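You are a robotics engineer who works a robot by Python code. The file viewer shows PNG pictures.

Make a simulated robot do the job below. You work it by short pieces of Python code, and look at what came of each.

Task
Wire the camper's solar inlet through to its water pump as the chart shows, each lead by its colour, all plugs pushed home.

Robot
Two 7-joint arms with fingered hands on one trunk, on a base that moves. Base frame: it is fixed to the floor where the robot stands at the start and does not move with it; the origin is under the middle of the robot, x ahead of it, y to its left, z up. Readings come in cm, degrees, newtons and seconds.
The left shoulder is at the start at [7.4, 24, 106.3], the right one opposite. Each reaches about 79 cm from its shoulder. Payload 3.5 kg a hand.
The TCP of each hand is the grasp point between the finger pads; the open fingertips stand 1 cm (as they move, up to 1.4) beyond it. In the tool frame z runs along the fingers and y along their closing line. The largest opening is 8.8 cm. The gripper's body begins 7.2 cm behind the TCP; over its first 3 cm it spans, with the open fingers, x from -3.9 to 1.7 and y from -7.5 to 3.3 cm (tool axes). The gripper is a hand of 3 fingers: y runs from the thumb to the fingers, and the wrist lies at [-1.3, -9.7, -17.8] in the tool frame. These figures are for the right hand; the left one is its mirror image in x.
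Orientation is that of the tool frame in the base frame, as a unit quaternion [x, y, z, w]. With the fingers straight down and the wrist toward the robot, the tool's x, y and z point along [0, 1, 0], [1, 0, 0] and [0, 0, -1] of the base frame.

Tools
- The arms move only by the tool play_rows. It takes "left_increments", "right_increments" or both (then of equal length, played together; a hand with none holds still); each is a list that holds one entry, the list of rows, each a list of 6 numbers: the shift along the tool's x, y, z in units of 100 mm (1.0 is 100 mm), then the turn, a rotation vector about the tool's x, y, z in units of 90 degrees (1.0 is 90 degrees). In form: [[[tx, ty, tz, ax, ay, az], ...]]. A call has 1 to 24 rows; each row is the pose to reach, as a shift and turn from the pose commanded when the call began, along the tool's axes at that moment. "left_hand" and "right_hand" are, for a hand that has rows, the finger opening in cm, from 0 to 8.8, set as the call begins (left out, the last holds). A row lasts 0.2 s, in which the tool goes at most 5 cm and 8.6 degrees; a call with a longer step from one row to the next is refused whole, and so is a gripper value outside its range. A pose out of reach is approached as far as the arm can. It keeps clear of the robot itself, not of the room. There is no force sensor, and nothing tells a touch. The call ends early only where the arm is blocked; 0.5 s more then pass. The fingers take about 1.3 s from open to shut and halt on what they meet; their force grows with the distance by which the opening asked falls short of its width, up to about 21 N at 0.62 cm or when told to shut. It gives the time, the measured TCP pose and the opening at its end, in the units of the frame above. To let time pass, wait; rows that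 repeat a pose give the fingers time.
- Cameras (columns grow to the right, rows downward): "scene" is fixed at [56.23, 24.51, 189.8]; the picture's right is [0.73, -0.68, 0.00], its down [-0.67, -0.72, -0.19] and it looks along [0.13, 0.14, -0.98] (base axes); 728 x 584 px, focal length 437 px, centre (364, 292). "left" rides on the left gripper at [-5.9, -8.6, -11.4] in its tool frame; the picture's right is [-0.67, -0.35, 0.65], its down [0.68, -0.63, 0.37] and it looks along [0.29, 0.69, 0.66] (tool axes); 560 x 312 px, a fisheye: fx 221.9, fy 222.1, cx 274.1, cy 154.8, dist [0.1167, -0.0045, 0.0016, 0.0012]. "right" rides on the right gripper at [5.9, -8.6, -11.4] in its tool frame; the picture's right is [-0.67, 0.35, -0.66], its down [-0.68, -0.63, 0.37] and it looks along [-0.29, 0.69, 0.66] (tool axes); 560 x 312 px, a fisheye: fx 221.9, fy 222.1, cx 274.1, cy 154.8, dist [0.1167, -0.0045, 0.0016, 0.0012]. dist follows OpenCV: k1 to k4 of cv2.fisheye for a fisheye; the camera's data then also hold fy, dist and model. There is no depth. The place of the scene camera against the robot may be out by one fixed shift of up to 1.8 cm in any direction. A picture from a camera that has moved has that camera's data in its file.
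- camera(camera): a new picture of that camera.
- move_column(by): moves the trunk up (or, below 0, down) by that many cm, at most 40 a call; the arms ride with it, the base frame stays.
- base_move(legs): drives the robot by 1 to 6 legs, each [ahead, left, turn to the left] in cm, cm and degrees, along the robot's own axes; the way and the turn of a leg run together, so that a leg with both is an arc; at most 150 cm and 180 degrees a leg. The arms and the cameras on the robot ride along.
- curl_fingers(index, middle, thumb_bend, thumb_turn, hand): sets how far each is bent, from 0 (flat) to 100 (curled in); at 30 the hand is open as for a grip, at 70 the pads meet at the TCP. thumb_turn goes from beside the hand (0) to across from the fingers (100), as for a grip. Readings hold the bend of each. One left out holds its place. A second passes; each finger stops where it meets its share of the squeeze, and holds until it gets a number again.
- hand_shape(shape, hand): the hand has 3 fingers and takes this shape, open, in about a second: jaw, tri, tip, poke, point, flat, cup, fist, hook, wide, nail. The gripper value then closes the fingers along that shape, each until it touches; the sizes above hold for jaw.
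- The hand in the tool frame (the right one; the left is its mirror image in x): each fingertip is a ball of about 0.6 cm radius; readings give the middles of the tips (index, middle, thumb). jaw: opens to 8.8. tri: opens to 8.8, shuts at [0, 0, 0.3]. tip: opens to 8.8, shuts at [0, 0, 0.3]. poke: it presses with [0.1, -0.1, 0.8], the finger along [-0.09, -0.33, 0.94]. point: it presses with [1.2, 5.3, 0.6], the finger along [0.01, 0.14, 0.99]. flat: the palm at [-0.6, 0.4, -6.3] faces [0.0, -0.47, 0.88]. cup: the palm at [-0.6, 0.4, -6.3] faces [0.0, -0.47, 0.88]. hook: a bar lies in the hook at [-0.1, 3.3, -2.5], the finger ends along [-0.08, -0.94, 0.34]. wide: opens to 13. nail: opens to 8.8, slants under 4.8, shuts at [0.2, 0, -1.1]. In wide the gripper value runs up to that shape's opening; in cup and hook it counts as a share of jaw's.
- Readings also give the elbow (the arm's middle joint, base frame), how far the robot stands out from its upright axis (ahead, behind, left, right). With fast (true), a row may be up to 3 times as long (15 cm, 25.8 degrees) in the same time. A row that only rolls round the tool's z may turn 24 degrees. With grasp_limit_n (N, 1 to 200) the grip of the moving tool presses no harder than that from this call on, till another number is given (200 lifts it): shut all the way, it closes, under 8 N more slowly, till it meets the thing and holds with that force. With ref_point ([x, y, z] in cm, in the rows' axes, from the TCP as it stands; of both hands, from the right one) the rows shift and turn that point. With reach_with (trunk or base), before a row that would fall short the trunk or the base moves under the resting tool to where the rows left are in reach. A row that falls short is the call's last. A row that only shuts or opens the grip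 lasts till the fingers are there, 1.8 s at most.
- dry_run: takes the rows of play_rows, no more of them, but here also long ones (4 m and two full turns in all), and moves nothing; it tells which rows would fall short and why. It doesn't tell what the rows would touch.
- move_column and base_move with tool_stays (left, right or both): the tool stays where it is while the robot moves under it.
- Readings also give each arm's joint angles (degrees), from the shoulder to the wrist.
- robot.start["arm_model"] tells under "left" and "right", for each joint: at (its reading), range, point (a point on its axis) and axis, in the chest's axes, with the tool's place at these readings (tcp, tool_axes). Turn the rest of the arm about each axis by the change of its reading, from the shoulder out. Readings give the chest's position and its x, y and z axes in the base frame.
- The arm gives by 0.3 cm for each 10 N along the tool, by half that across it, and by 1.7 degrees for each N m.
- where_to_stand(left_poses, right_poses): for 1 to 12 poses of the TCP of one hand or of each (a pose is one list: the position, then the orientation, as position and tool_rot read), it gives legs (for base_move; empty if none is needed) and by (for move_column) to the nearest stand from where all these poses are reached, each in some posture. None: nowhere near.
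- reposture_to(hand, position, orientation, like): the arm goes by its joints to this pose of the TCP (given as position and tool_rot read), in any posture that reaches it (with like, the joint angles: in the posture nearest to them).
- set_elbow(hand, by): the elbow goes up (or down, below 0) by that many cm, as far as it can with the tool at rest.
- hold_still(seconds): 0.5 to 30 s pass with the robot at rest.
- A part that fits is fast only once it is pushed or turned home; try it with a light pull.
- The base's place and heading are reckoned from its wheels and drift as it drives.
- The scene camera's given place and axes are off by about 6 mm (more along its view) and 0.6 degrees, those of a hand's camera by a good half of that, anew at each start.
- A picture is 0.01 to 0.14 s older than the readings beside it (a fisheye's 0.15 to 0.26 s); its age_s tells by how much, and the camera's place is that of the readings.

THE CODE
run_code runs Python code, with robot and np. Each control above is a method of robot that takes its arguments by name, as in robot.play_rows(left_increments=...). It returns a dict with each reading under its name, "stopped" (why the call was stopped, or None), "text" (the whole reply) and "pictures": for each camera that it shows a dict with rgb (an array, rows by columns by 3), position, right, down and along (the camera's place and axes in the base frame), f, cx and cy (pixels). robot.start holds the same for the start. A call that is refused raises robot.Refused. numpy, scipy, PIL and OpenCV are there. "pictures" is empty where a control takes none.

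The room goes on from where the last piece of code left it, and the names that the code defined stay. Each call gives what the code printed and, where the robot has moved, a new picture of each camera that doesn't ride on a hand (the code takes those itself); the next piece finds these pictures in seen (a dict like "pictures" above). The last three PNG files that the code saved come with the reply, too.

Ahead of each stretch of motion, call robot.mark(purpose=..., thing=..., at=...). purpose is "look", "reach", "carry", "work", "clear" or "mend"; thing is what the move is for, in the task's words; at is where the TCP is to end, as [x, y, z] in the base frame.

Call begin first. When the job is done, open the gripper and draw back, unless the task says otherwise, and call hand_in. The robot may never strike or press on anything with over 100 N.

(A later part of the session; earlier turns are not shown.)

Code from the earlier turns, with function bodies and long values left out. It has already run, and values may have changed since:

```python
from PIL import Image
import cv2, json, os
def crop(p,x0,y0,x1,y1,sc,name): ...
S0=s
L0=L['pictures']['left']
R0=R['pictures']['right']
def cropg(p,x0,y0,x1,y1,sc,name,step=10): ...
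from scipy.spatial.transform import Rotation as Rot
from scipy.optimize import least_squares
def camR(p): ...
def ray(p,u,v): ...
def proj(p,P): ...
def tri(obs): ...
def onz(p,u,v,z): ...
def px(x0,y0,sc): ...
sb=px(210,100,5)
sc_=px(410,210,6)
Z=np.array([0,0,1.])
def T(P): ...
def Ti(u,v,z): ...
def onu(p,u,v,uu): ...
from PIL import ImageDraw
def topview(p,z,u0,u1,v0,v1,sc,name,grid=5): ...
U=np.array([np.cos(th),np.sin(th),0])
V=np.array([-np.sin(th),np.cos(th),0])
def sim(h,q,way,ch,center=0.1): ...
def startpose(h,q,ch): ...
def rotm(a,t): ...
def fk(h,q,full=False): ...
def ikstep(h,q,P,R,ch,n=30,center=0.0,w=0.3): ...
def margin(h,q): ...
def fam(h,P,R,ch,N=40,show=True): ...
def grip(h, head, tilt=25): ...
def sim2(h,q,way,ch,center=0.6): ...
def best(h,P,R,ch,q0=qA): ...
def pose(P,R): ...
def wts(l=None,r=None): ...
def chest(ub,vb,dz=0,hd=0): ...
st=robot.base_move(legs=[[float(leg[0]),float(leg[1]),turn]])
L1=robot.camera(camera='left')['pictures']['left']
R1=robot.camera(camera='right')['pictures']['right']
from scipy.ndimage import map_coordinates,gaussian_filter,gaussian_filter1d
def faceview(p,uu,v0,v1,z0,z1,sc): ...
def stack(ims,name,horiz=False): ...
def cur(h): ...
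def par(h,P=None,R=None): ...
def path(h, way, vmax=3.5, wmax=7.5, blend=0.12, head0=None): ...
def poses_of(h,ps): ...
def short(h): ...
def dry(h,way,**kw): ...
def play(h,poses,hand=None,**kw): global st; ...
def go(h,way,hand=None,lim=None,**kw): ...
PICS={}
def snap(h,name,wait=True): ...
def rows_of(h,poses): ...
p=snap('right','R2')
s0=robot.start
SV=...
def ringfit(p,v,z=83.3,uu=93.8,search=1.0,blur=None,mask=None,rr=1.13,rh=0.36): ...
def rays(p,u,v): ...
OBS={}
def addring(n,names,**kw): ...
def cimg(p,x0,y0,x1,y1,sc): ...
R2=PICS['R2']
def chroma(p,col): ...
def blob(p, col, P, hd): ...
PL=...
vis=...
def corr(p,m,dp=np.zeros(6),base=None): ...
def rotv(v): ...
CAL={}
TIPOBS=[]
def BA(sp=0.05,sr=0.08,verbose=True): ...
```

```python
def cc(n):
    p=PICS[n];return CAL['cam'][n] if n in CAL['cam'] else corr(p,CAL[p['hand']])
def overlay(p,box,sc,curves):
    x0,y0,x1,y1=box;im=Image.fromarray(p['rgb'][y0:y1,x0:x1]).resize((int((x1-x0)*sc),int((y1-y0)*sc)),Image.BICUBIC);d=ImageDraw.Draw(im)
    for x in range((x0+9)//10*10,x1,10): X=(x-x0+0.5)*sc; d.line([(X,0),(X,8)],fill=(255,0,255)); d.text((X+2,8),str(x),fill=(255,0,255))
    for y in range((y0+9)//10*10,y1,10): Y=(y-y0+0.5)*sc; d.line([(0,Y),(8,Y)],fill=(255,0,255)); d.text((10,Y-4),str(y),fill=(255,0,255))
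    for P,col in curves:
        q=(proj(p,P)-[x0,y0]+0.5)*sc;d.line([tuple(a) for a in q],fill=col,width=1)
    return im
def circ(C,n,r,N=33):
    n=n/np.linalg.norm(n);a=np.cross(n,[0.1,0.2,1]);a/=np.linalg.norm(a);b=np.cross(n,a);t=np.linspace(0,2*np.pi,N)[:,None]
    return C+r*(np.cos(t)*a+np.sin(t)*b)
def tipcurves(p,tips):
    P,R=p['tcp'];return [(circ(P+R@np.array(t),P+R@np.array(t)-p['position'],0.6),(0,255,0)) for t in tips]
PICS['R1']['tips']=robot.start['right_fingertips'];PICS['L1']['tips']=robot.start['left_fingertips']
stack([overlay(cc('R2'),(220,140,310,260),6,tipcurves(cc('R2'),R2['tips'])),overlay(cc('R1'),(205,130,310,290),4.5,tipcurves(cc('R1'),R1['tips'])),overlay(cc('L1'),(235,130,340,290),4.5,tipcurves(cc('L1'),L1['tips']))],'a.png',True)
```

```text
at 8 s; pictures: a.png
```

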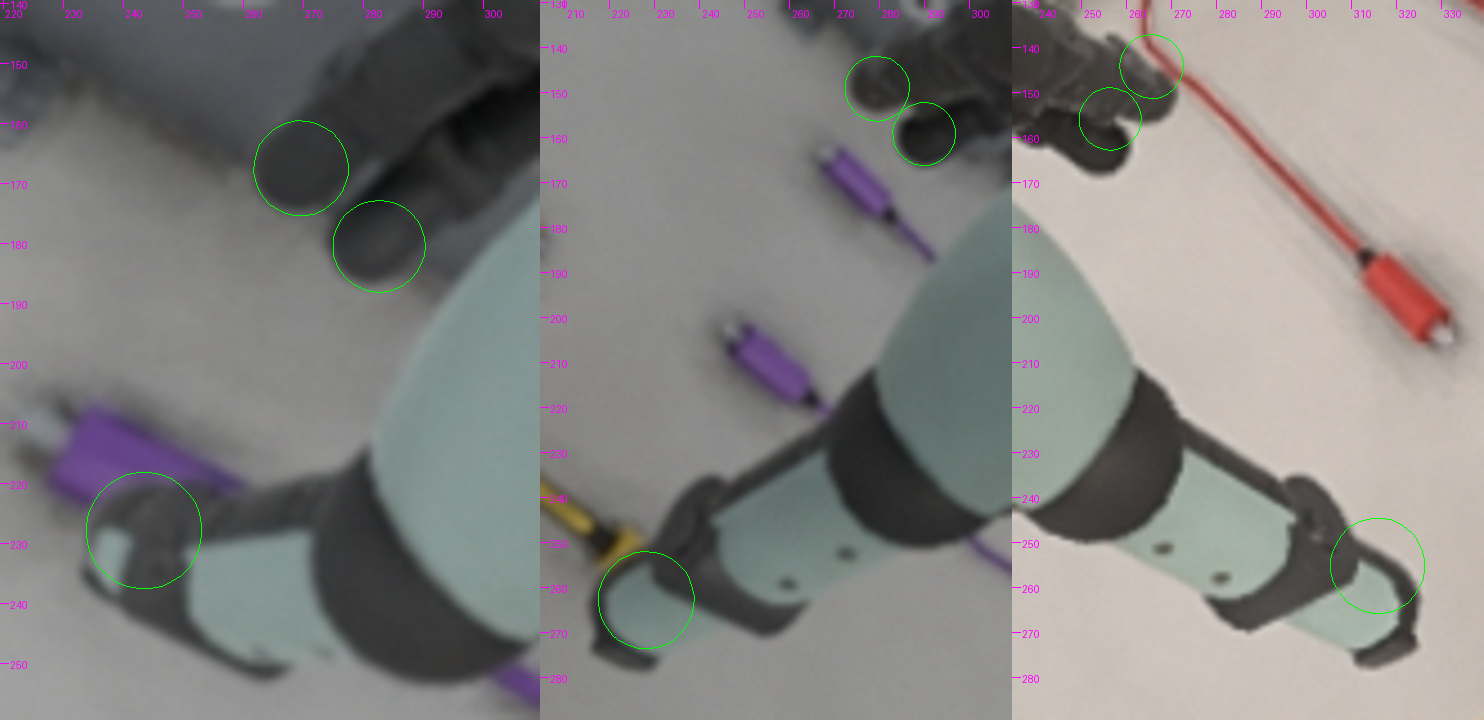

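```python
TIPOBS[:]=[('R2',np.array(R2['tips'][0]),np.array([270.3,167.8])),('R2',np.array(R2['tips'][1]),np.array([281.8,179.2])),
('R1',np.array(R1['tips'][0]),np.array([279.8,148.3])),('R1',np.array(R1['tips'][1]),np.array([290,159.7])),('R1',np.array(R1['tips'][2]),np.array([227.5,263.])),
('L1',np.array(L1['tips'][0]),np.array([264.3,150.0])),('L1',np.array(L1['tips'][1]),np.array([253.8,161.3])),('L1',np.array(L1['tips'][2]),np.array([314,261.5]))]
BA()
BL,BR,PINL,PINR=3.4,0.8,0.95,0.29
def hv(hd,pitch=0): return Ti(np.cos(np.radians(hd))*np.cos(np.radians(pitch)),np.sin(np.radians(hd))*np.cos(np.radians(pitch)),np.sin(np.radians(pitch)))
def plugcurves(p,C,d,col=(0,255,0),br=None,bl=None):
    br=br or BR;bl=bl or BL
    F=C+d*bl/2;B=C-d*bl/2;s=np.cross(d,C-p['position']);s/=np.linalg.norm(s);Tp=F+d*PINL
    return [(circ(F,d,br),col),(circ(B,d,br),col),(np.array([F+s*br,B+s*br]),col),(np.array([F-s*br,B-s*br]),col),(circ(Tp,d,PINR),(255,255,0)),(np.array([F+s*PINR,Tp+s*PINR]),(255,255,0)),(np.array([F-s*PINR,Tp-s*PINR]),(255,255,0))]
lm=CAL['lm']
stack([overlay(cc('R2'),(5,250,80,305),9,plugcurves(cc('R2'),lm['o_far'],hv(-73))),overlay(cc('R2'),(210,195,285,250),9,plugcurves(cc('R2'),lm['p_far'],hv(90)))],'a.png',True)
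stack([overlay(cc('R1'),(235,155,295,230),9,plugcurves(cc('R1'),lm['p_far'],hv(90))+plugcurves(cc('R1'),lm['p_near'],hv(90))),overlay(cc('L1'),(300,130,385,215),9,plugcurves(cc('L1'),lm['r_l'],hv(188))+plugcurves(cc('L1'),lm['r_r'],hv(190)))],'b.png',True)
```

```text
left [-0.25 -0.04 -0.17 -0.   -0.07 -0.03] +- [0.07 0.05 0.1  0.15 0.12 0.14]
right [-0.16  0.28 -0.18  0.22 -0.17 -0.12] +- [0.06 0.06 0.08 0.12 0.11 0.12]
scene [ 0.84  0.04 -0.54  0.12 -0.1   0.26] +- [0.82 0.62 0.27 0.31 0.42 0.14]
base [ 0.13  0.39 -0.25] +- [0.14 0.21 0.15]
plane [94.26 -0.04 83.27] +- [0.11 0.15 0.11]
zp [-4.15] +- [0.07]
{'SOLAR': [94.29, 63.5, 83.27], 'PANEL': [94.28, 50.1, 83.27], 'BATTERY': [94.27, 42.12, 83.27], 'CHARGE': [94.26, 30.16, 83.27], 'LOAD': [94.26, 21.17, 83.26], 'FEED': [94.25, 10.19, 83.26], 'LIGHTS': [94.25, 4.2, 83.26], 'PUMP': [94.24, -1.27, 83.27], 'FRIDGE': [94.24, -6.86, 83.27], 'POWER': [94.23, -19.32, 83.27], 'o_far': [74.1, 6.83, 79.11], 'o_near': [64.52, 3.91, 79.12], 'p_far': [87.32, -4.73, 79.12], 'p_near': [77.32, -5.06, 79.12], 'r_l': [65.21, 55.11, 79.12], 'r_r': [67.19, 45.36, 79.12], 'y_far': [68.03, -4.58, 79.12], 'y_near': [58.04, -4.46, 79.12]}
L0 rms 0.11 [-0.01  0.01 -0.01  0.01 -0.    0.  ]
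L1 rms 0.04 [-0.    0.01 -0.   -0.01  0.    0.02]
R0 rms 0.12 [ 0.02 -0.01  0.01  0.01  0.01 -0.04]
R1 rms 0.16 [ 0.06  0.02 -0.   -0.   -0.03 -0.03]
R2 rms 0.12 [-0.06 -0.04  0.01 -0.01  0.    0.08]
S0 rms 0.15
at 8 s; pictures: a.png, b.png
```

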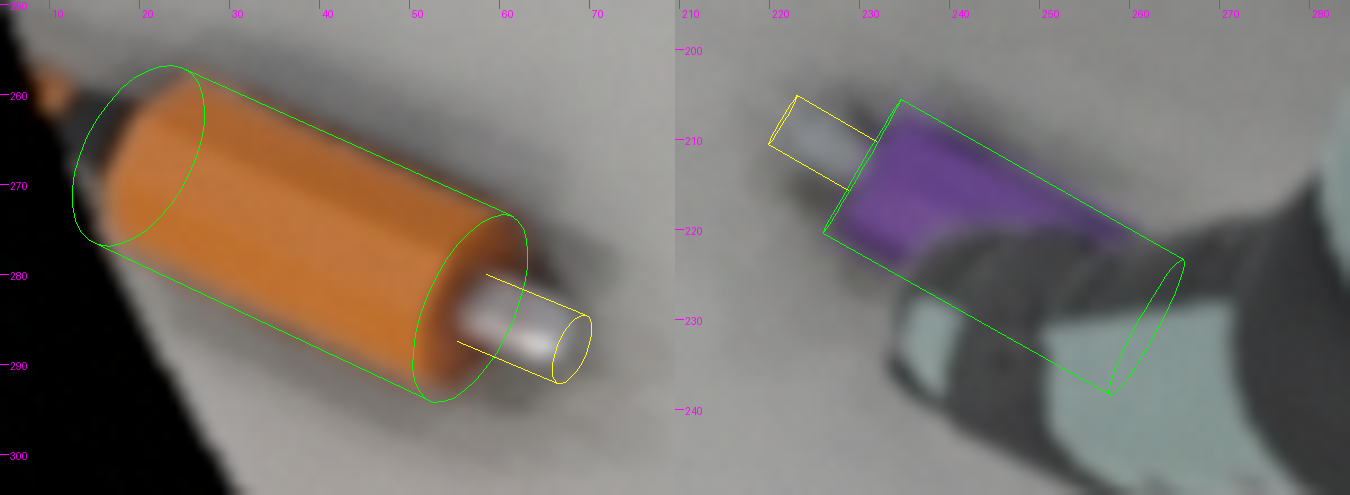

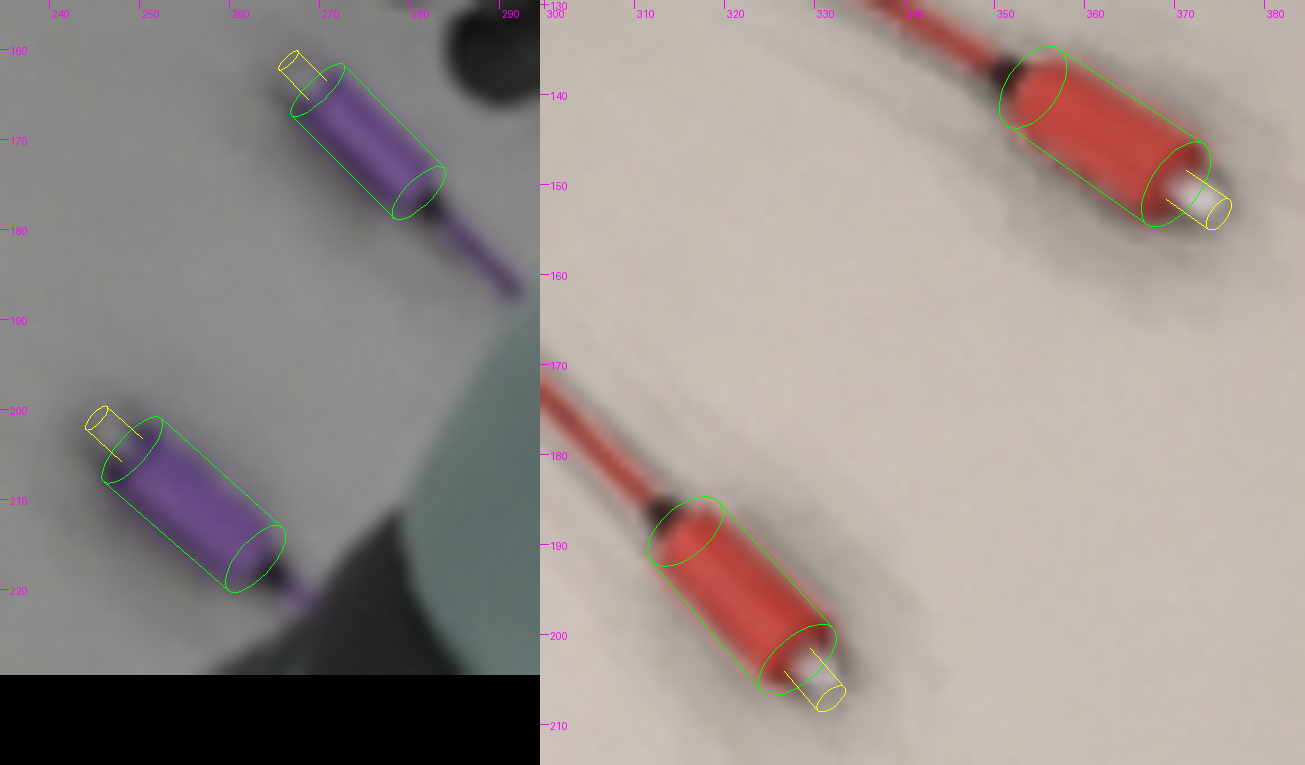

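```python
go('right',[(87.3,-4.93,82,90,20),(87.3,-4.93,79.55,90,20)],vmax=2.0)
p=snap('right','R3');crop(p,0,0,560,312,2.5,'r.png')
p=cc('R3');overlay(p,(215,140,320,240),9,plugcurves(p,lm['p_far']-0.07*Z,hv(90),br=.74,bl=3.2)+tipcurves(p,p['tips'])).save('a.png')
```

```text
right t 9.2 stopped None [87.08 -4.82 79.47 89.92 20.01] open 4.01 q [110.1, 72.0, -88.3, 102.3, -123.0, 50.5, -118.2] elbow [ 58.08 -33.24 101.96]
at 9 s; pictures: scene, r.png, a.png
```

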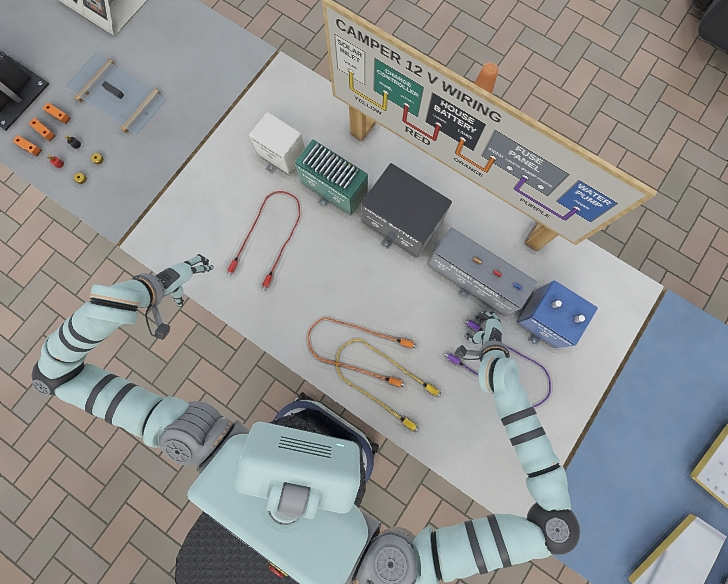

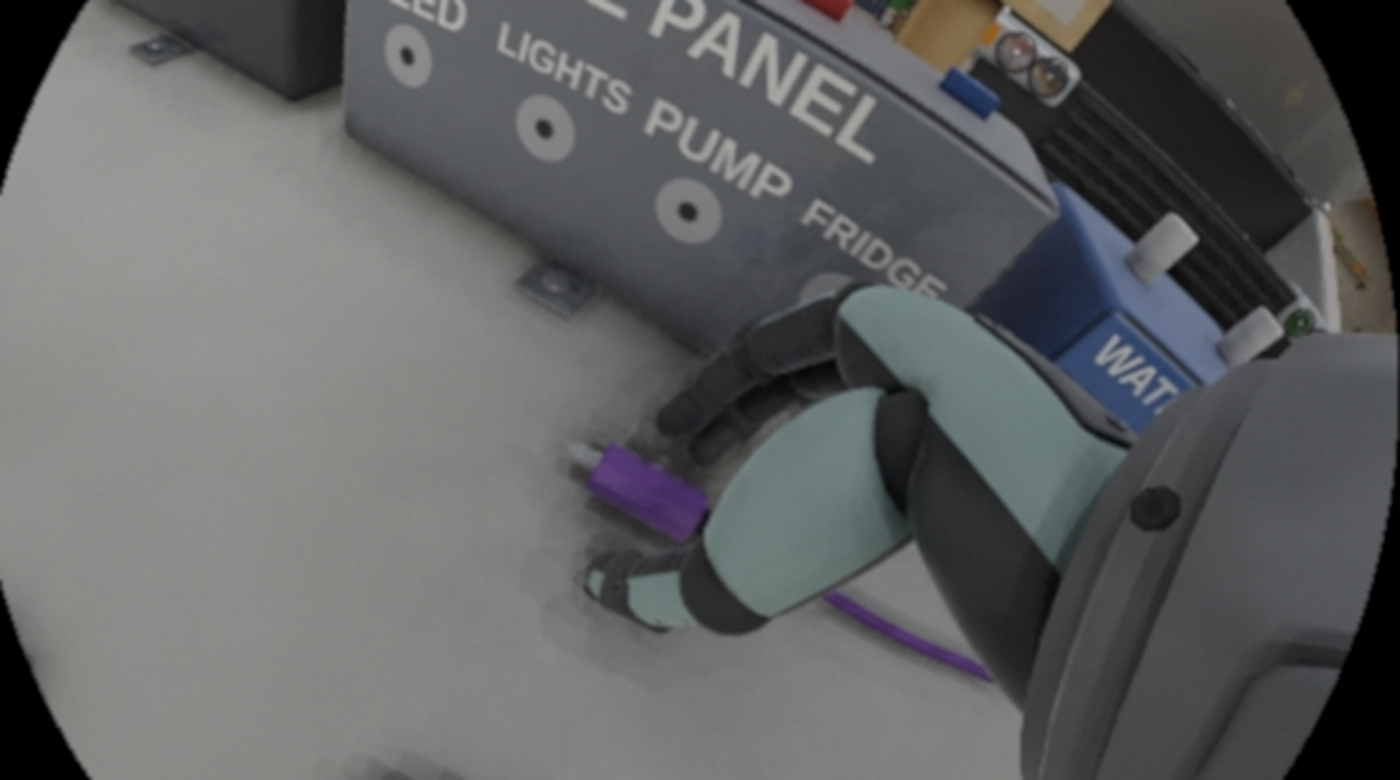

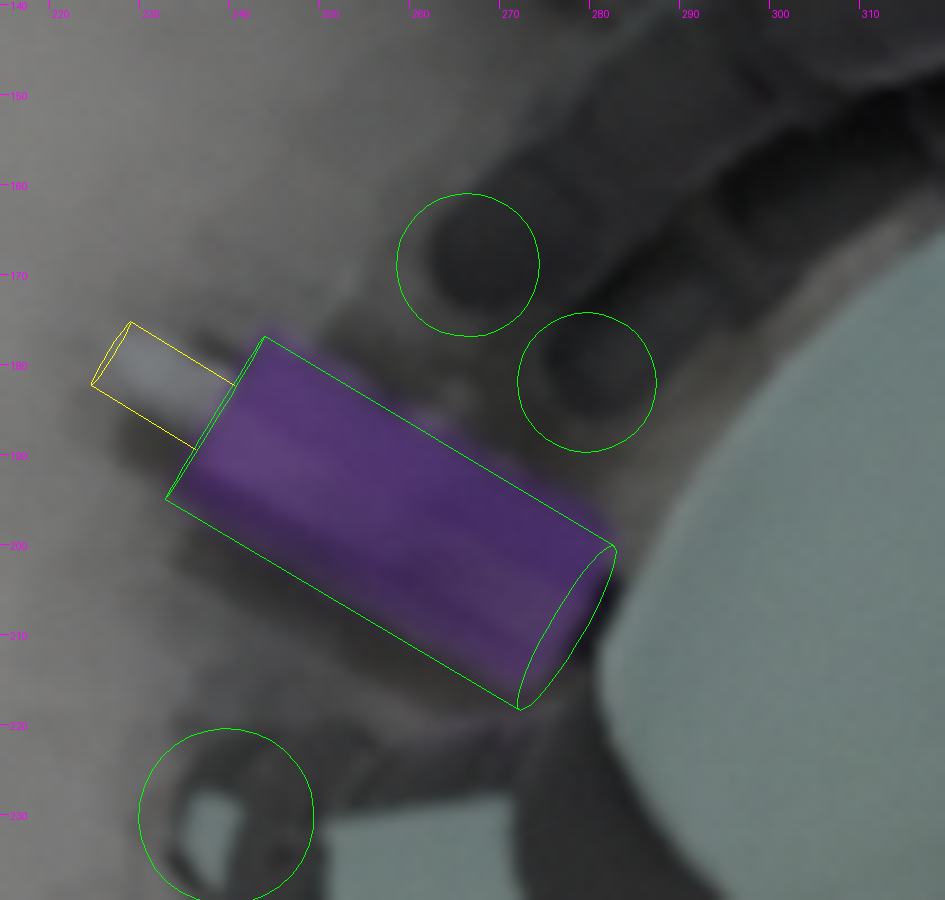

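```python
for n in ('R0','R1','R2','R3','L0','L1'):
    p=PICS[n];P,R=p['tcp'];print(n,(R.T@(p['position']-P)).round(3).tolist(),(R.T@camR(p)).T.round(4).tolist(),p['age_s'])
r=robot.camera(camera='right');print({k:v for k,v in r.items() if k!='pictures'});print(r['pictures']['right']['position'],PICS['R3']['position'])
r=robot.dry_run(right_increments=[[[0,0,0,0,0,0]]]);print({k:v for k,v in r.items() if k!='pictures'})
```

```text
R0 [5.766, -8.616, -11.23] [[-0.6689, 0.3477, -0.657], [-0.6861, -0.6288, 0.3658], [-0.2859, 0.6955, 0.6591]] 0.203
R1 [5.821, -8.634, -11.334] [[-0.6713, 0.3467, -0.655], [-0.6836, -0.6313, 0.3663], [-0.2866, 0.6937, 0.6609]] 0.175
R2 [5.854, -8.584, -11.251] [[-0.6711, 0.3495, -0.6538], [-0.6857, -0.6279, 0.3683], [-0.2818, 0.6954, 0.6611]] 0.172
R3 [5.805, -8.439, -11.424] [[-0.6696, 0.349, -0.6557], [-0.6861, -0.6286, 0.3662], [-0.2843, 0.695, 0.6603]] 0.194
L0 [-5.894, -8.633, -11.4] [[-0.6713, -0.3467, 0.6551], [0.6834, -0.6314, 0.3663], [0.2867, 0.6936, 0.6609]] 0.216
L1 [-5.819, -8.557, -11.341] [[-0.6706, -0.349, 0.6546], [0.6848, -0.6308, 0.3649], [0.2856, 0.6931, 0.6619]] 0.221
{'stopped': None, 'text': 'taken', 'taken': ''}
[77.31 14.78 92.19] [77.31 14.78 92.19]
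{'stopped': None, 'text': 'every row is in reach\nright fingertips at the last pose, as now bent (base frame): [[88.5, 16.1, 79.5], [88.8, 14.9, 79.0], [83.5, 14.5, 79.4]]', 'every row is in reach': '', 'right fingertips at the last pose, as now bent (base frame)': [[88.5, 16.1, 79.5], [88.8, 14.9, 79.0], [83.5, 14.5, 79.4]]}
at 9 s; pictures: scene
```

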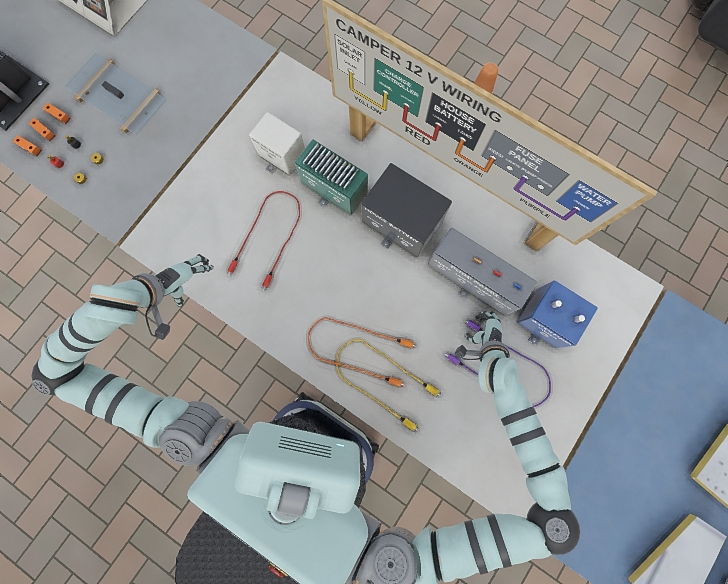

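```python
def orth(M): u_,_,vt=np.linalg.svd(M);return u_@vt
MR={'right':orth(np.array([[-0.6713,0.3467,-0.655],[-0.6835,-0.6313,0.3663],[-0.2867,0.6936,0.6609]]).T),'left':orth(np.array([[-0.6713,-0.3467,0.655],[0.6835,-0.6313,0.3663],[0.2867,0.6936,0.6609]]).T)}
MP={'right':np.array([5.86,-8.6,-11.36]),'left':np.array([-5.86,-8.6,-11.36])}
def tcp_from(p):
    R=orth(camR(p))@MR[p['hand']].T;return p['position']-R@MP[p['hand']],R
for n,p in PICS.items():
    if 'hand' in p: p['tcp']=tcp_from(p)
def cur(h):
    p=robot.camera(camera=h)['pictures'][h];p['hand']=h;return tcp_from(p)
def snap(h,name,wait=True):
    import time
    if wait: time.sleep(0.3)
    p=robot.camera(camera=h)['pictures'][h];p['hand']=h;p['tcp']=tcp_from(p);p['tips']=st[h+'_fingertips'];PICS[name]=p;return p
addring('R3',['FEED','LIGHTS','PUMP'],uu=94.25)
OBS[('R3','p_far')]=blob(PICS['R3'],'purple',lm['p_far'],90)
BA();lm=CAL['lm'];print(par('right'))
def grab(h,val=0,**kw):
    global st
    st=robot.play_rows(**{h+'_increments':[[[0,0,0,0,0,0]]],h+'_hand':val},**kw);short(h);print(st[h+'_fingertips'])
grab('right',0)
snap('right','R4');p=cc('R4');overlay(p,(215,140,320,240),9,plugcurves(p,lm['p_far'],hv(90),br=.74,bl=3.2)+tipcurves(p,p['tips'])).save('a.png')
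```

```text
R3 FEED [162.49  21.98] [10.43 83.08  1.12  0.32  0.73] 1.8
R3 LIGHTS [217.31  51.06] [ 4.41 83.05  1.13  0.32  0.79] 1.8
R3 PUMP [274.67  84.17] [-1.11 83.03  1.12  0.32  0.8 ] 2.5
left [-0.22 -0.01 -0.15  0.03 -0.06 -0.04] +- [0.08 0.05 0.1  0.15 0.12 0.14]
right [-0.14  0.25 -0.16  0.23 -0.17 -0.12] +- [0.06 0.06 0.08 0.11 0.1  0.12]
scene [ 0.83  0.13 -0.49  0.08 -0.11  0.26] +- [0.82 0.62 0.26 0.31 0.42 0.14]
base [ 0.12  0.34 -0.22] +- [0.14 0.21 0.15]
plane [94.3  -0.03 83.19] +- [0.09 0.15 0.09]
zp [-4.13] +- [0.07]
{'SOLAR': [94.32, 63.56, 83.2], 'PANEL': [94.32, 50.15, 83.2], 'BATTERY': [94.31, 42.16, 83.2], 'CHARGE': [94.31, 30.2, 83.2], 'LOAD': [94.31, 21.2, 83.19], 'FEED': [94.29, 10.2, 83.19], 'LIGHTS': [94.29, 4.21, 83.19], 'PUMP': [94.29, -1.28, 83.19], 'FRIDGE': [94.29, -6.86, 83.2], 'POWER': [94.29, -19.33, 83.2], 'o_far': [74.1, 6.84, 79.05], 'o_near': [64.52, 3.92, 79.07], 'p_far': [87.36, -4.7, 79.06], 'p_near': [77.33, -5.06, 79.06], 'r_l': [65.23, 55.15, 79.07], 'r_r': [67.21, 45.4, 79.07], 'y_far': [68.03, -4.58, 79.06], 'y_near': [58.03, -4.46, 79.07]}
L0 rms 0.12 [-0.02  0.01 -0.01  0.01 -0.01 -0.  ]
L1 rms 0.04 [-0.01  0.02 -0.01 -0.01  0.01  0.03]
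R0 rms 0.13 [ 0.02 -0.01  0.01  0.01  0.01 -0.05]
R1 rms 0.18 [ 0.07  0.03 -0.01 -0.01 -0.03 -0.03]
R2 rms 0.11 [-0.03 -0.07 -0.01 -0.03  0.    0.05]
R3 rms 0.07 [-0.04  0.01  0.02  0.02 -0.01  0.02]
S0 rms 0.15 
[87.27 -4.87 79.53 90.15 19.98]
right t 10.9 stopped None [87.09 -4.94 79.54 90.09 19.97] open 1.03 q [110.1, 72.0, -88.3, 102.3, -122.9, 50.5, -118.2] elbow [ 58.08 -33.24 101.96]
[[0.46, 0.61, 0.31], [-0.9, 0.88, 0.28], [0.09, -1.18, 0.19]]
at 11 s; pictures: scene, a.png
```

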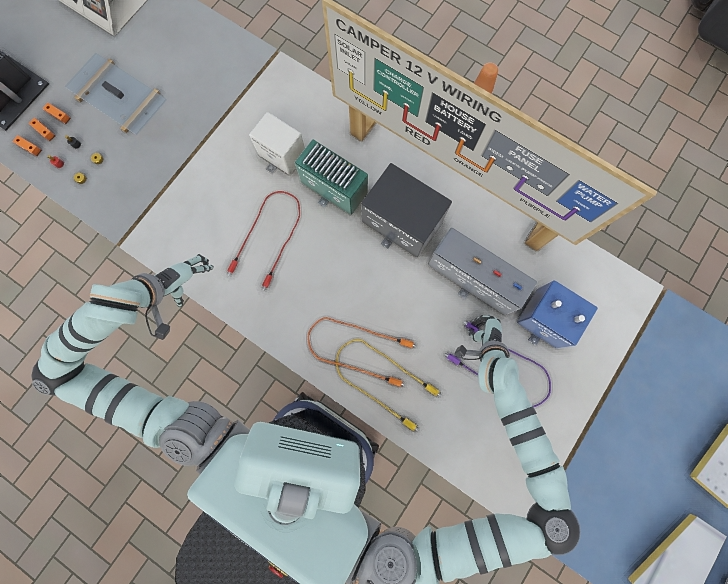

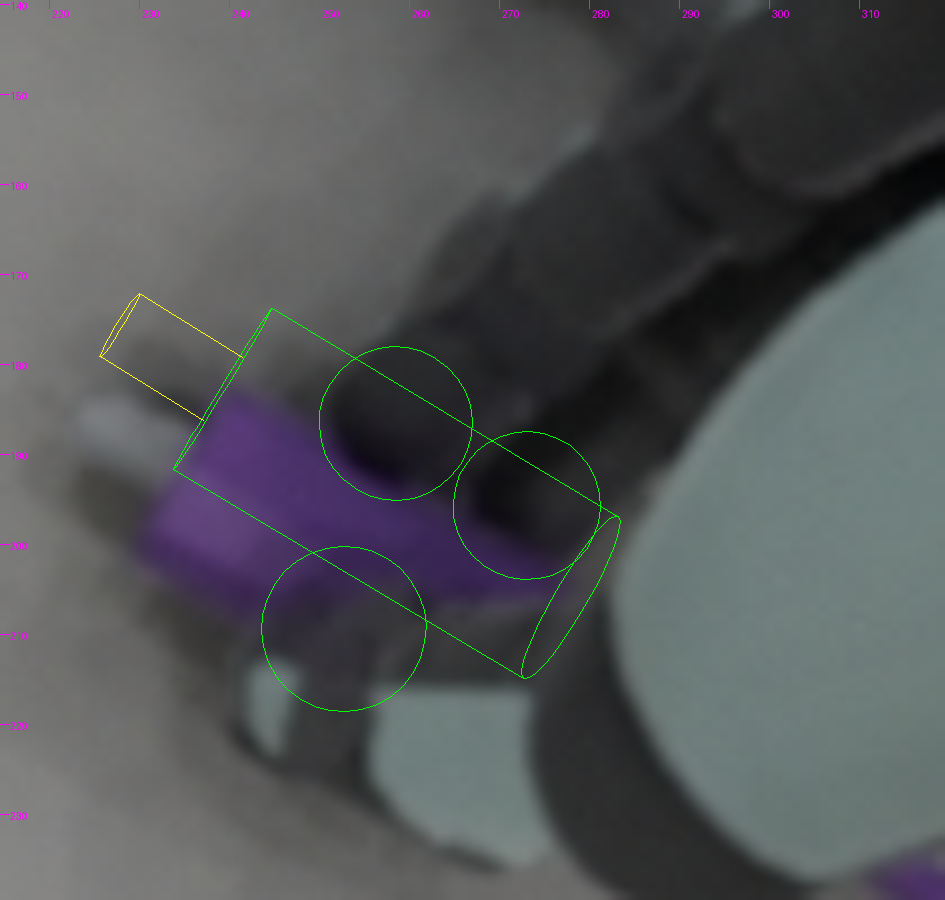

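```python
def toolcam(h,rgb=None):
    m=CAL[h];C=rotv(m[3:])@MR[h];q=dict(PICS['R1' if h=='right' else 'L1']);q.update(position=MP[h]+m[:3],right=C[:,0],down=C[:,1],along=C[:,2],tcp=(np.zeros(3),np.eye(3)))
    if rgb is not None:q['rgb']=rgb
    return q
p3=cc('R3');P3,R3_=PICS['R3']['tcp'];P3=P3+CAL['R3'][:3]
for nm,uv in {'front before':(238.8,184.8),'tip before':(228.3,178.6),'front after':(235,191.3),'tip after':(223.6,186.6)}.items():
    X=onz(p3,*uv,79.06);print(nm,T(X),R3_.T@(X-P3))
print([T(P3+R3_@np.array(t)) for t in st['right_fingertips']])
def enh(p,box,sc,g=0.6):
    q=dict(p);a=p['rgb'].astype(float);x0,y0,x1,y1=box;mx=np.percentile(a[y0:y1,x0:x1],99.5);q['rgb']=(255*np.clip(a/mx,0,1)**g).astype(np.uint8);return q
b=(215,150,305,240);stack([overlay(enh(PICS['R3'],b,8),b,8,[]),overlay(enh(PICS['R4'],b,8),b,8,[])],'a.png',True)
cropg(seen['scene'],440,295,520,375,10,'b.png')
```

```text
front before [87.35 -3.07 79.06] [1.51 0.12 1.07]
tip before [87.33 -2.22 79.06] [2.31 0.1  1.36]
front after [86.74 -3.09 79.06] [ 1.49 -0.49  1.06]
tip after [86.59 -2.26 79.06] [ 2.27 -0.65  1.35]
[array([87.84, -4.32, 79.42]), array([88.12, -5.6 , 78.98]), array([86.06, -4.71, 79.4 ])]
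at 11 s; pictures: a.png, b.png
```

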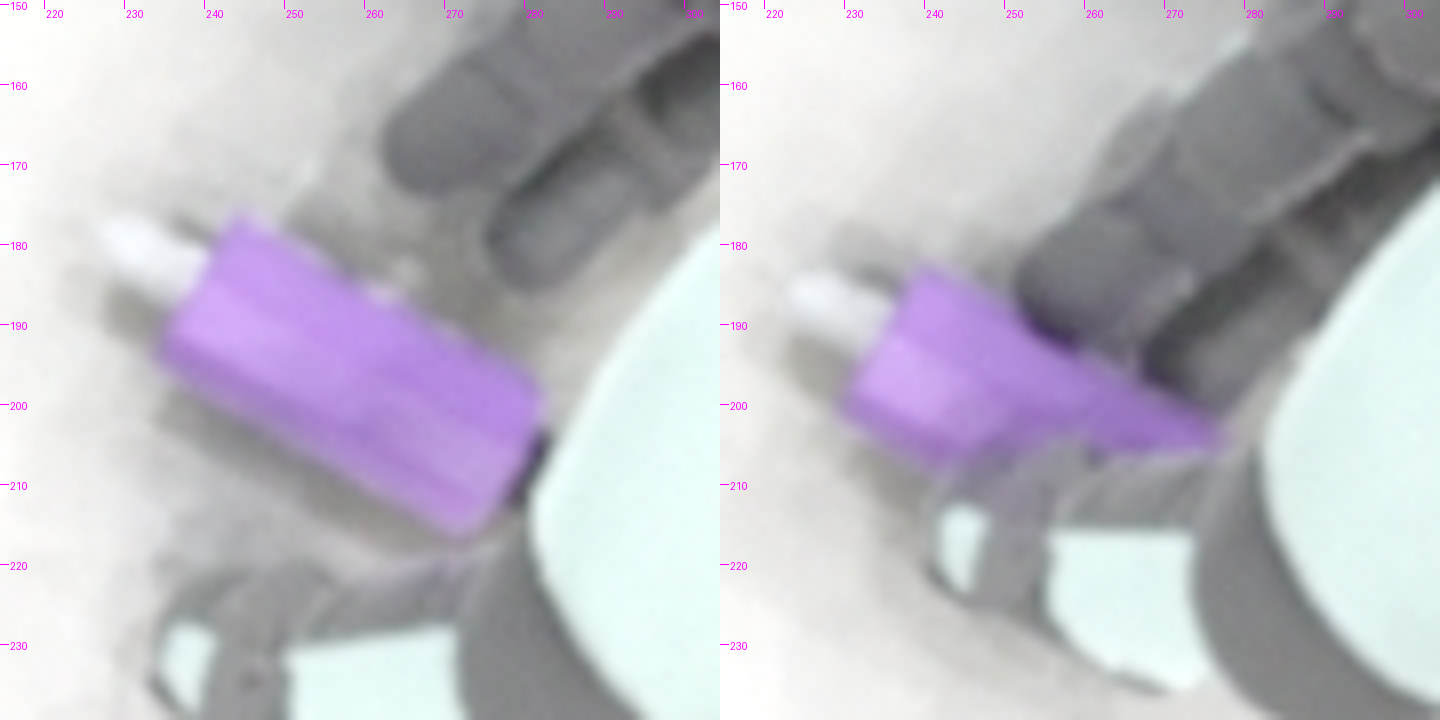

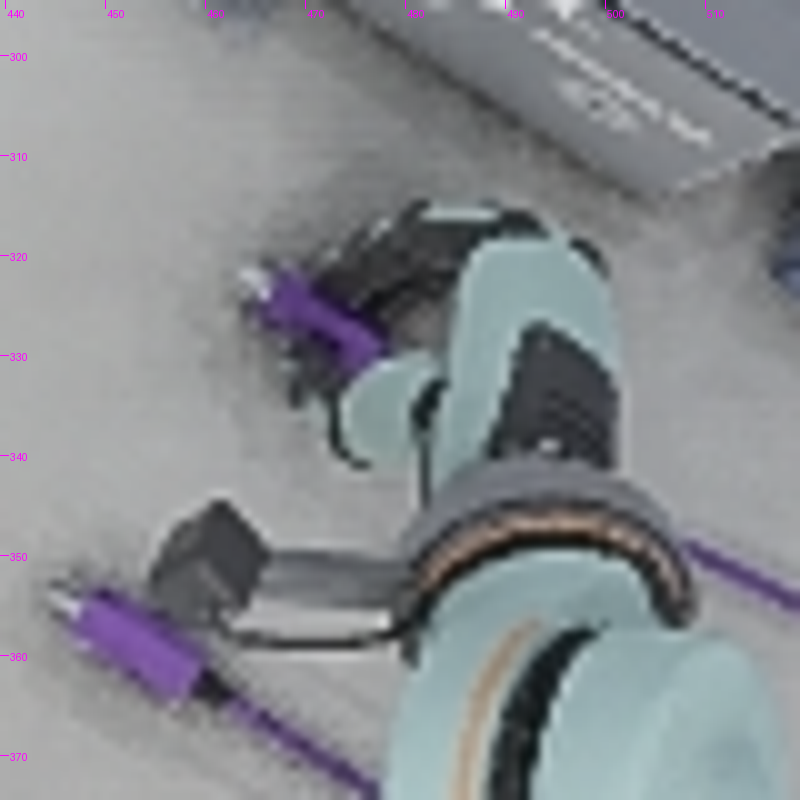

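```python
for k in ['FEED','LIGHTS','PUMP']: print(k,ringfit(PICS['R4'],SV[k],uu=94.25)[0]-OBS['R3',k])
robot.mark(purpose='carry',thing='purple lead, plug to the water pump POWER socket',at=Ti(92.5,-19.3,83.6).tolist())
go('right',[(86.6,-5.2,83.0,88,20)],vmax=1.5)
print(st['right_fingertips'],st['right_bend'])
snap('right','R5');b=(215,150,305,240);stack([overlay(enh(PICS['R4'],b,8),b,8,[]),overlay(enh(PICS['R5'],b,8),b,8,[])],'a.png',True)
```

```text
FEED [-0.21 -0.19]
LIGHTS [-0.15 -0.16]
PUMP [-0.06 -0.05]
right t 12.4 stopped None [86.75 -5.41 83.11 88.31 20.17] open 0.0 q [113.8, 74.2, -87.3, 104.0, -121.2, 55.1, -119.2] elbow [ 57.1  -33.42 103.25]
[[0.43, 0.09, 0.31], [-0.92, 0.11, 0.29], [-0.06, -0.44, 0.17]] [70.0, 71.0, 70.0, 100.0]
at 12 s; pictures: scene, a.png
```

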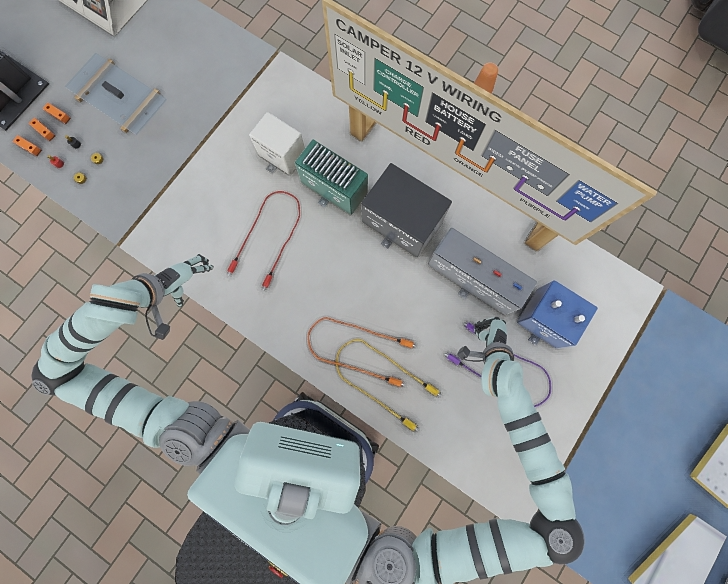

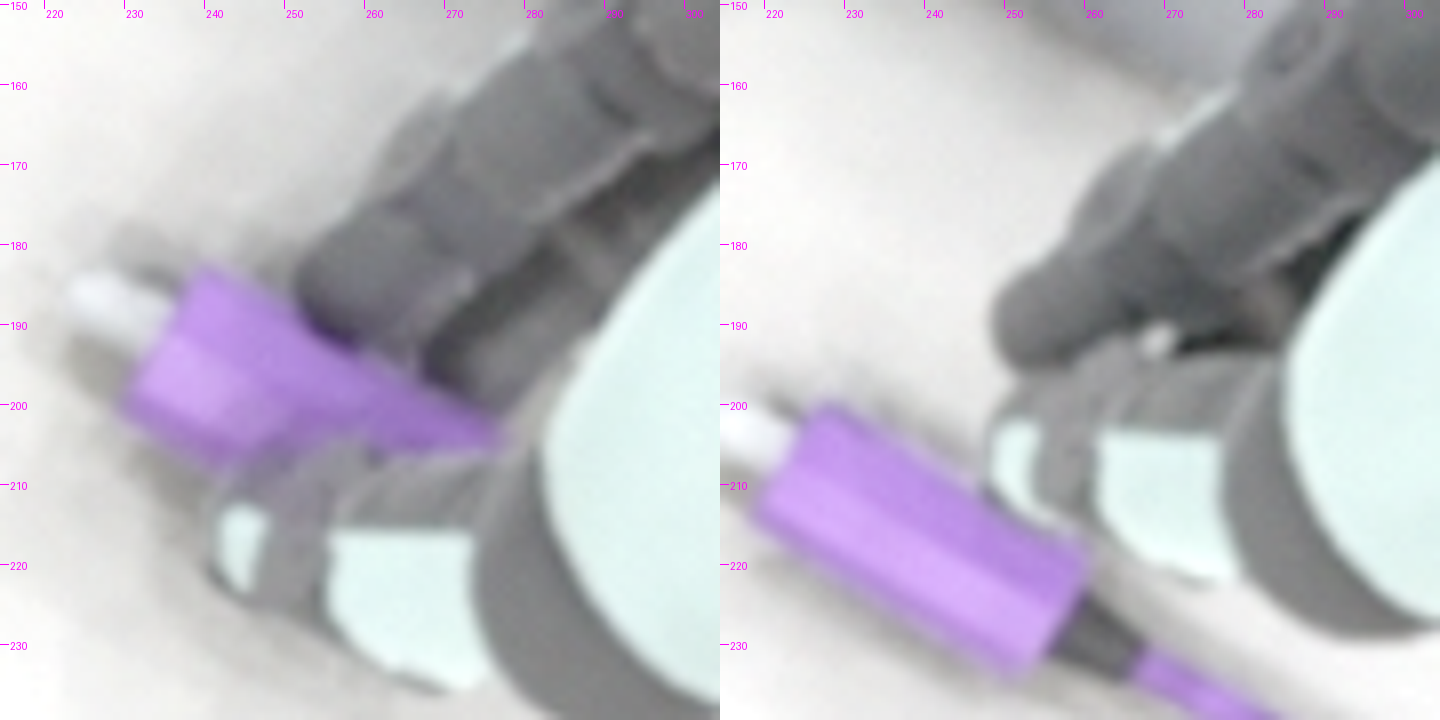

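```python
addring('R5',['FEED','LIGHTS','PUMP'],uu=94.3)
BA(sp=0.08,sr=0.08);lm=CAL['lm']
def fitplug(p,col,C0,hd0,free='table',br=0.74,bl=3.2,occl=None,pitch0=0,prior=None,show=None):
    # edge fit of the barrel's colour silhouette
    c=chroma(p,col);g=p['rgb'].astype(float).max(2);c=c/(g+15)
    q=proj(p,C0);ext=int(np.linalg.norm(proj(p,C0+hv(hd0)*bl/2)-q)*1.35+9);H,W=c.shape
    x0,y0,x1,y1=max(int(q[0])-ext,0),max(int(q[1])-ext,0),min(int(q[0])+ext,W),min(int(q[1])+ext,H)
    cw=c[y0:y1,x0:x1];bg=np.median(cw[cw<np.percentile(cw,60)]);top=np.median(cw[cw>bg+0.6*(cw.max()-bg)]);w=np.clip((cw-bg)/(top-bg),0,1)
    X,Y=np.meshgrid(np.arange(x0,x1),np.arange(y0,y1));pix=np.stack([X,Y],-1).astype(float)
    from scipy.spatial import ConvexHull
    def sd(C,d,r,l):
        pt=proj(p,np.vstack([circ(C+d*l/2,d,r,17)[:-1],circ(C-d*l/2,d,r,17)[:-1]]));e=ConvexHull(pt).equations
        return (pix@e[:,:2].T+e[:,2]).max(-1)
    def unpack(x): return C0+x[0]*U+x[1]*V,hv(hd0+x[2],pitch0),br+x[3],bl+x[4]
    x=np.zeros(5)
    for it in range(3):
        C,d,r,l=unpack(x);m=abs(sd(C,d,r,l))<(7,4,3)[it]
        if occl is not None: m&=~occl[y0:y1,x0:x1]
        so=least_squares(lambda x:np.r_[(1/(1+np.exp(np.clip(sd(*unpack(x))/(0.9,0.7,0.6)[it],-30,30)))-w)[m],x[3]*(20,8,5)[it],x[4]*(10,5,3)[it]],x,x_scale=[.1,.1,3,.05,.1],loss='soft_l1',f_scale=0.25,diff_step=None);x=so.x
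    C,d,r,l=unpack(x)
    if show: overlay(p,(x0,y0,x1,y1),700/(2*ext),plugcurves(p,C,d,br=r,bl=l)).save(show)
    return T(C),hd0+x[2],r,l
print('R3',fitplug(cc('R3'),'purple',lm['p_far'],90))
print('R5',fitplug(cc('R5'),'purple',Ti(86.9,-4.7,79.05),93,show='a.png'))
print('o R2',fitplug(cc('R2'),'orange',lm['o_far'],-73,br=.8))
for k,c_,hd in(('r_l','red',188),('r_r','red',190)):print(k,fitplug(cc('L1'),c_,lm[k],hd,br=.8))
print(par('right'),T(np.array(st['right_position'])),CAL['R5'])
crop(PICS['R5'],0,0,560,312,2.5,'r.png')
```

```text
R5 FEED [153.93  53.87] [10.39 83.09  1.13  0.32  0.75] 1.9
R5 LIGHTS [203.7   81.01] [ 4.33 83.05  1.14  0.32  0.78] 1.9
R5 PUMP [254.68 109.82] [-1.24 83.02  1.14  0.32  0.85] 2.6
left [-0.21 -0.01 -0.16  0.02 -0.1   0.02] +- [0.08 0.06 0.1  0.15 0.12 0.14]
right [-0.12  0.26 -0.17  0.25 -0.21 -0.08] +- [0.06 0.06 0.08 0.13 0.1  0.13]
scene [ 0.9   0.08 -0.49  0.09 -0.07  0.24] +- [0.82 0.64 0.28 0.32 0.42 0.14]
base [ 0.14  0.37 -0.24] +- [0.16 0.22 0.15]
plane [94.3  -0.04 83.2 ] +- [0.1  0.16 0.1 ]
zp [-4.12] +- [0.07]
{'SOLAR': [94.33, 63.51, 83.2], 'PANEL': [94.32, 50.11, 83.2], 'BATTERY': [94.31, 42.11, 83.2], 'CHARGE': [94.3, 30.14, 83.21], 'LOAD': [94.3, 21.15, 83.2], 'FEED': [94.29, 10.16, 83.19], 'LIGHTS': [94.29, 4.16, 83.2], 'PUMP': [94.28, -1.33, 83.2], 'FRIDGE': [94.28, -6.9, 83.2], 'POWER': [94.27, -19.37, 83.2], 'o_far': [74.09, 6.8, 79.07], 'o_near': [64.53, 3.9, 79.08], 'p_far': [87.34, -4.75, 79.08], 'p_near': [77.32, -5.09, 79.08], 'r_l': [65.23, 55.13, 79.08], 'r_r': [67.21, 45.37, 79.08], 'y_far': [68.03, -4.61, 79.08], 'y_near': [58.03, -4.48, 79.08]}
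L0 rms 0.10 [-0.03  0.03 -0.02  0.01 -0.01  0.  ]
L1 rms 0.04 [-0.01  0.03 -0.01 -0.01  0.01  0.02]
R0 rms 0.13 [ 0.04 -0.02  0.02  0.02  0.01 -0.04]
R1 rms 0.12 [ 0.12  0.02 -0.01 -0.01 -0.02 -0.03]
R2 rms 0.09 [-0.03 -0.12  0.02 -0.02 -0.01  0.04]
R3 rms 0.05 [-0.05 -0.05  0.05  0.03 -0.    0.01]
R5 rms 0.04 [-0.02  0.11 -0.04 -0.01  0.    0.01]
S0 rms 0.14 
R3 (array([87.33, -4.71, 79.08]), np.float64(91.98050297977701), np.float64(0.7814389991921284), np.float64(3.205055763821074))
R5 (array([86.49, -4.86, 79.05]), np.float64(87.13882815515055), np.float64(0.7696422393353836), np.float64(3.259852409286034))
o R2 (array([74.13,  6.75, 79.07]), np.float64(-72.85713469717685), np.float64(0.8016543513451512), np.float64(3.02907459373233))
r_l (array([65.27, 55.12, 79.08]), np.float64(191.2907317853008), np.float64(0.7675365599982535), np.float64(3.0912718718406005))
r_r (array([67.24, 45.4 , 79.08]), np.float64(191.12141721234065), np.float64(0.7914404341079816), np.float64(3.0772898041650807))
[86.75 -5.41 83.11 88.31 20.17] [86.68 -5.33 83.03] [-0.02  0.11 -0.04 -0.01  0.    0.01]
at 12 s; pictures: a.png, r.png
```

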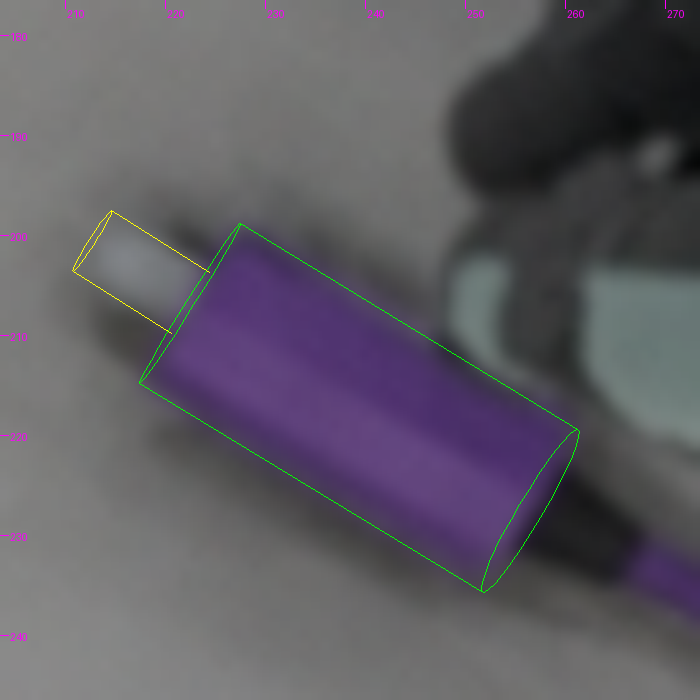

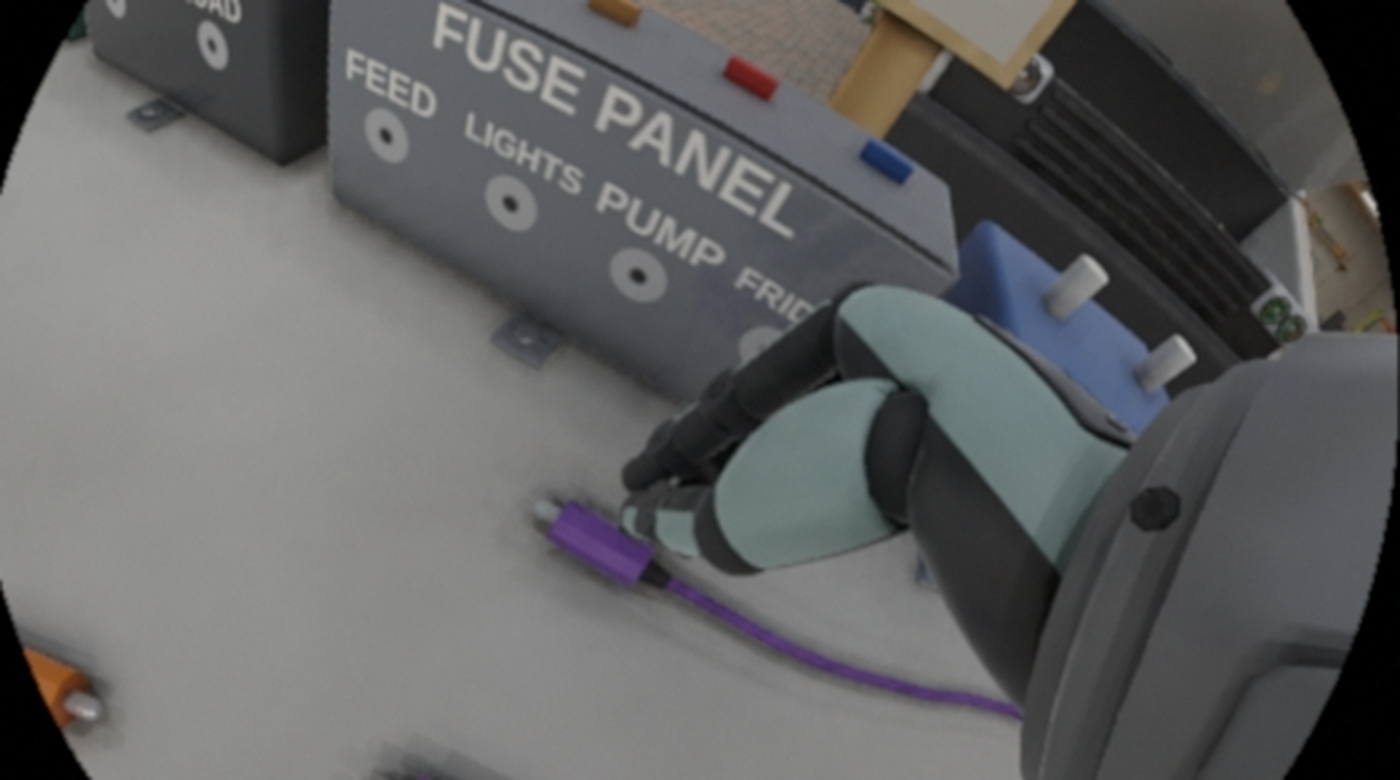

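```python
def meas(h):
    p=robot.camera(camera=h)['pictures'][h];p['hand']=h;P,R=tcp_from(p)
    return (P+np.array(st[h+'_position']))/2,R
CMD={'left':meas('left'),'right':(Ti(86.73,-5.31,83.06),PICS['R5']['tcp'][1])}
def cur(h): return CMD[h]
def fuse(h,g=0.3):
    P,R=meas(h);Pc,Rc=CMD[h];dr=Rot.from_matrix(R@Rc.T).as_rotvec()
    print('   meas-cmd',T(P-Pc),'rot',T(np.degrees(dr)))
    CMD[h]=(Pc+g*(P-Pc),Rot.from_rotvec(g*dr).as_matrix()@Rc)
def play(h,poses,hand=None,**kw):
    global st
    a={h+'_increments':rows_of(h,poses)}
    if hand is not None:a[h+'_hand']=hand
    st=robot.play_rows(**a,**kw)
    CMD[h]=poses[-1] if not st['stopped'] else meas(h)
    return st
def go(h,way,hand=None,lim=None,g=0.3,**kw):
    import time
    ps=poses_of(h,path(h,way,**kw));k=int(np.ceil(len(ps)/24))
    for i,ix in enumerate(np.array_split(np.arange(len(ps)),k)):
        play(h,[ps[j] for j in ix],hand if i==0 else None,**({'grasp_limit_n':lim} if lim else {}))
        if st['stopped']: print(st['text']);break
    short(h);fuse(h,g)
robot.mark(purpose='mend',thing='purple lead, far plug',at=Ti(86.6,-5.25,79.25).tolist())
go('right',[(86.62,-5.27,81.6,87.3,18),(86.62,-5.27,79.25,87.3,18)],hand=3.4,vmax=0.9,g=0)
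snap('right','R6');addring('R6',['FEED','LIGHTS','PUMP'],uu=94.3);BA(sp=0.08,verbose=False);p=cc('R6');print(T(PICS['R6']['tcp'][0]+CAL['R6'][:3]),st['right_fingertips'])
print(fitplug(p,'purple',Ti(86.49,-4.86,79.05),87))
b=(215,140,320,240);overlay(enh(p,b,9),b,9,plugcurves(p,Ti(86.49,-4.86,79.05),hv(87),br=.75,bl=3.15)).save('a.png')
```

```text
right t 14.1 stopped None [86.62 -5.27 79.25 87.3  18.  ] open 3.17 q [110.9, 72.0, -88.9, 104.4, -127.9, 54.9, -114.1] elbow [ 58.16 -32.91 102.15]
   meas-cmd [-0.04  0.01  0.01] rot [ 0.08 -0.03 -0.01]
R6 FEED [156.05  13.4 ] [10.54 82.8   1.13  0.32  0.76] 1.7
R6 LIGHTS [212.56  43.02] [ 4.45 82.77  1.13  0.33  0.77] 1.8
R6 PUMP [270.44  76.34] [-1.14 82.75  1.13  0.32  0.81] 2.1
[86.66 -5.31 79.44] [[0.45, 2.3, 0.26], [-0.91, 2.31, 0.28], [-0.05, -2.4, 0.32]]
(array([86.48, -4.82, 79.05]), np.float64(88.62947135456909), np.float64(0.7852869483018075), np.float64(3.2065023490163442))
at 14 s; pictures: scene, a.png
```

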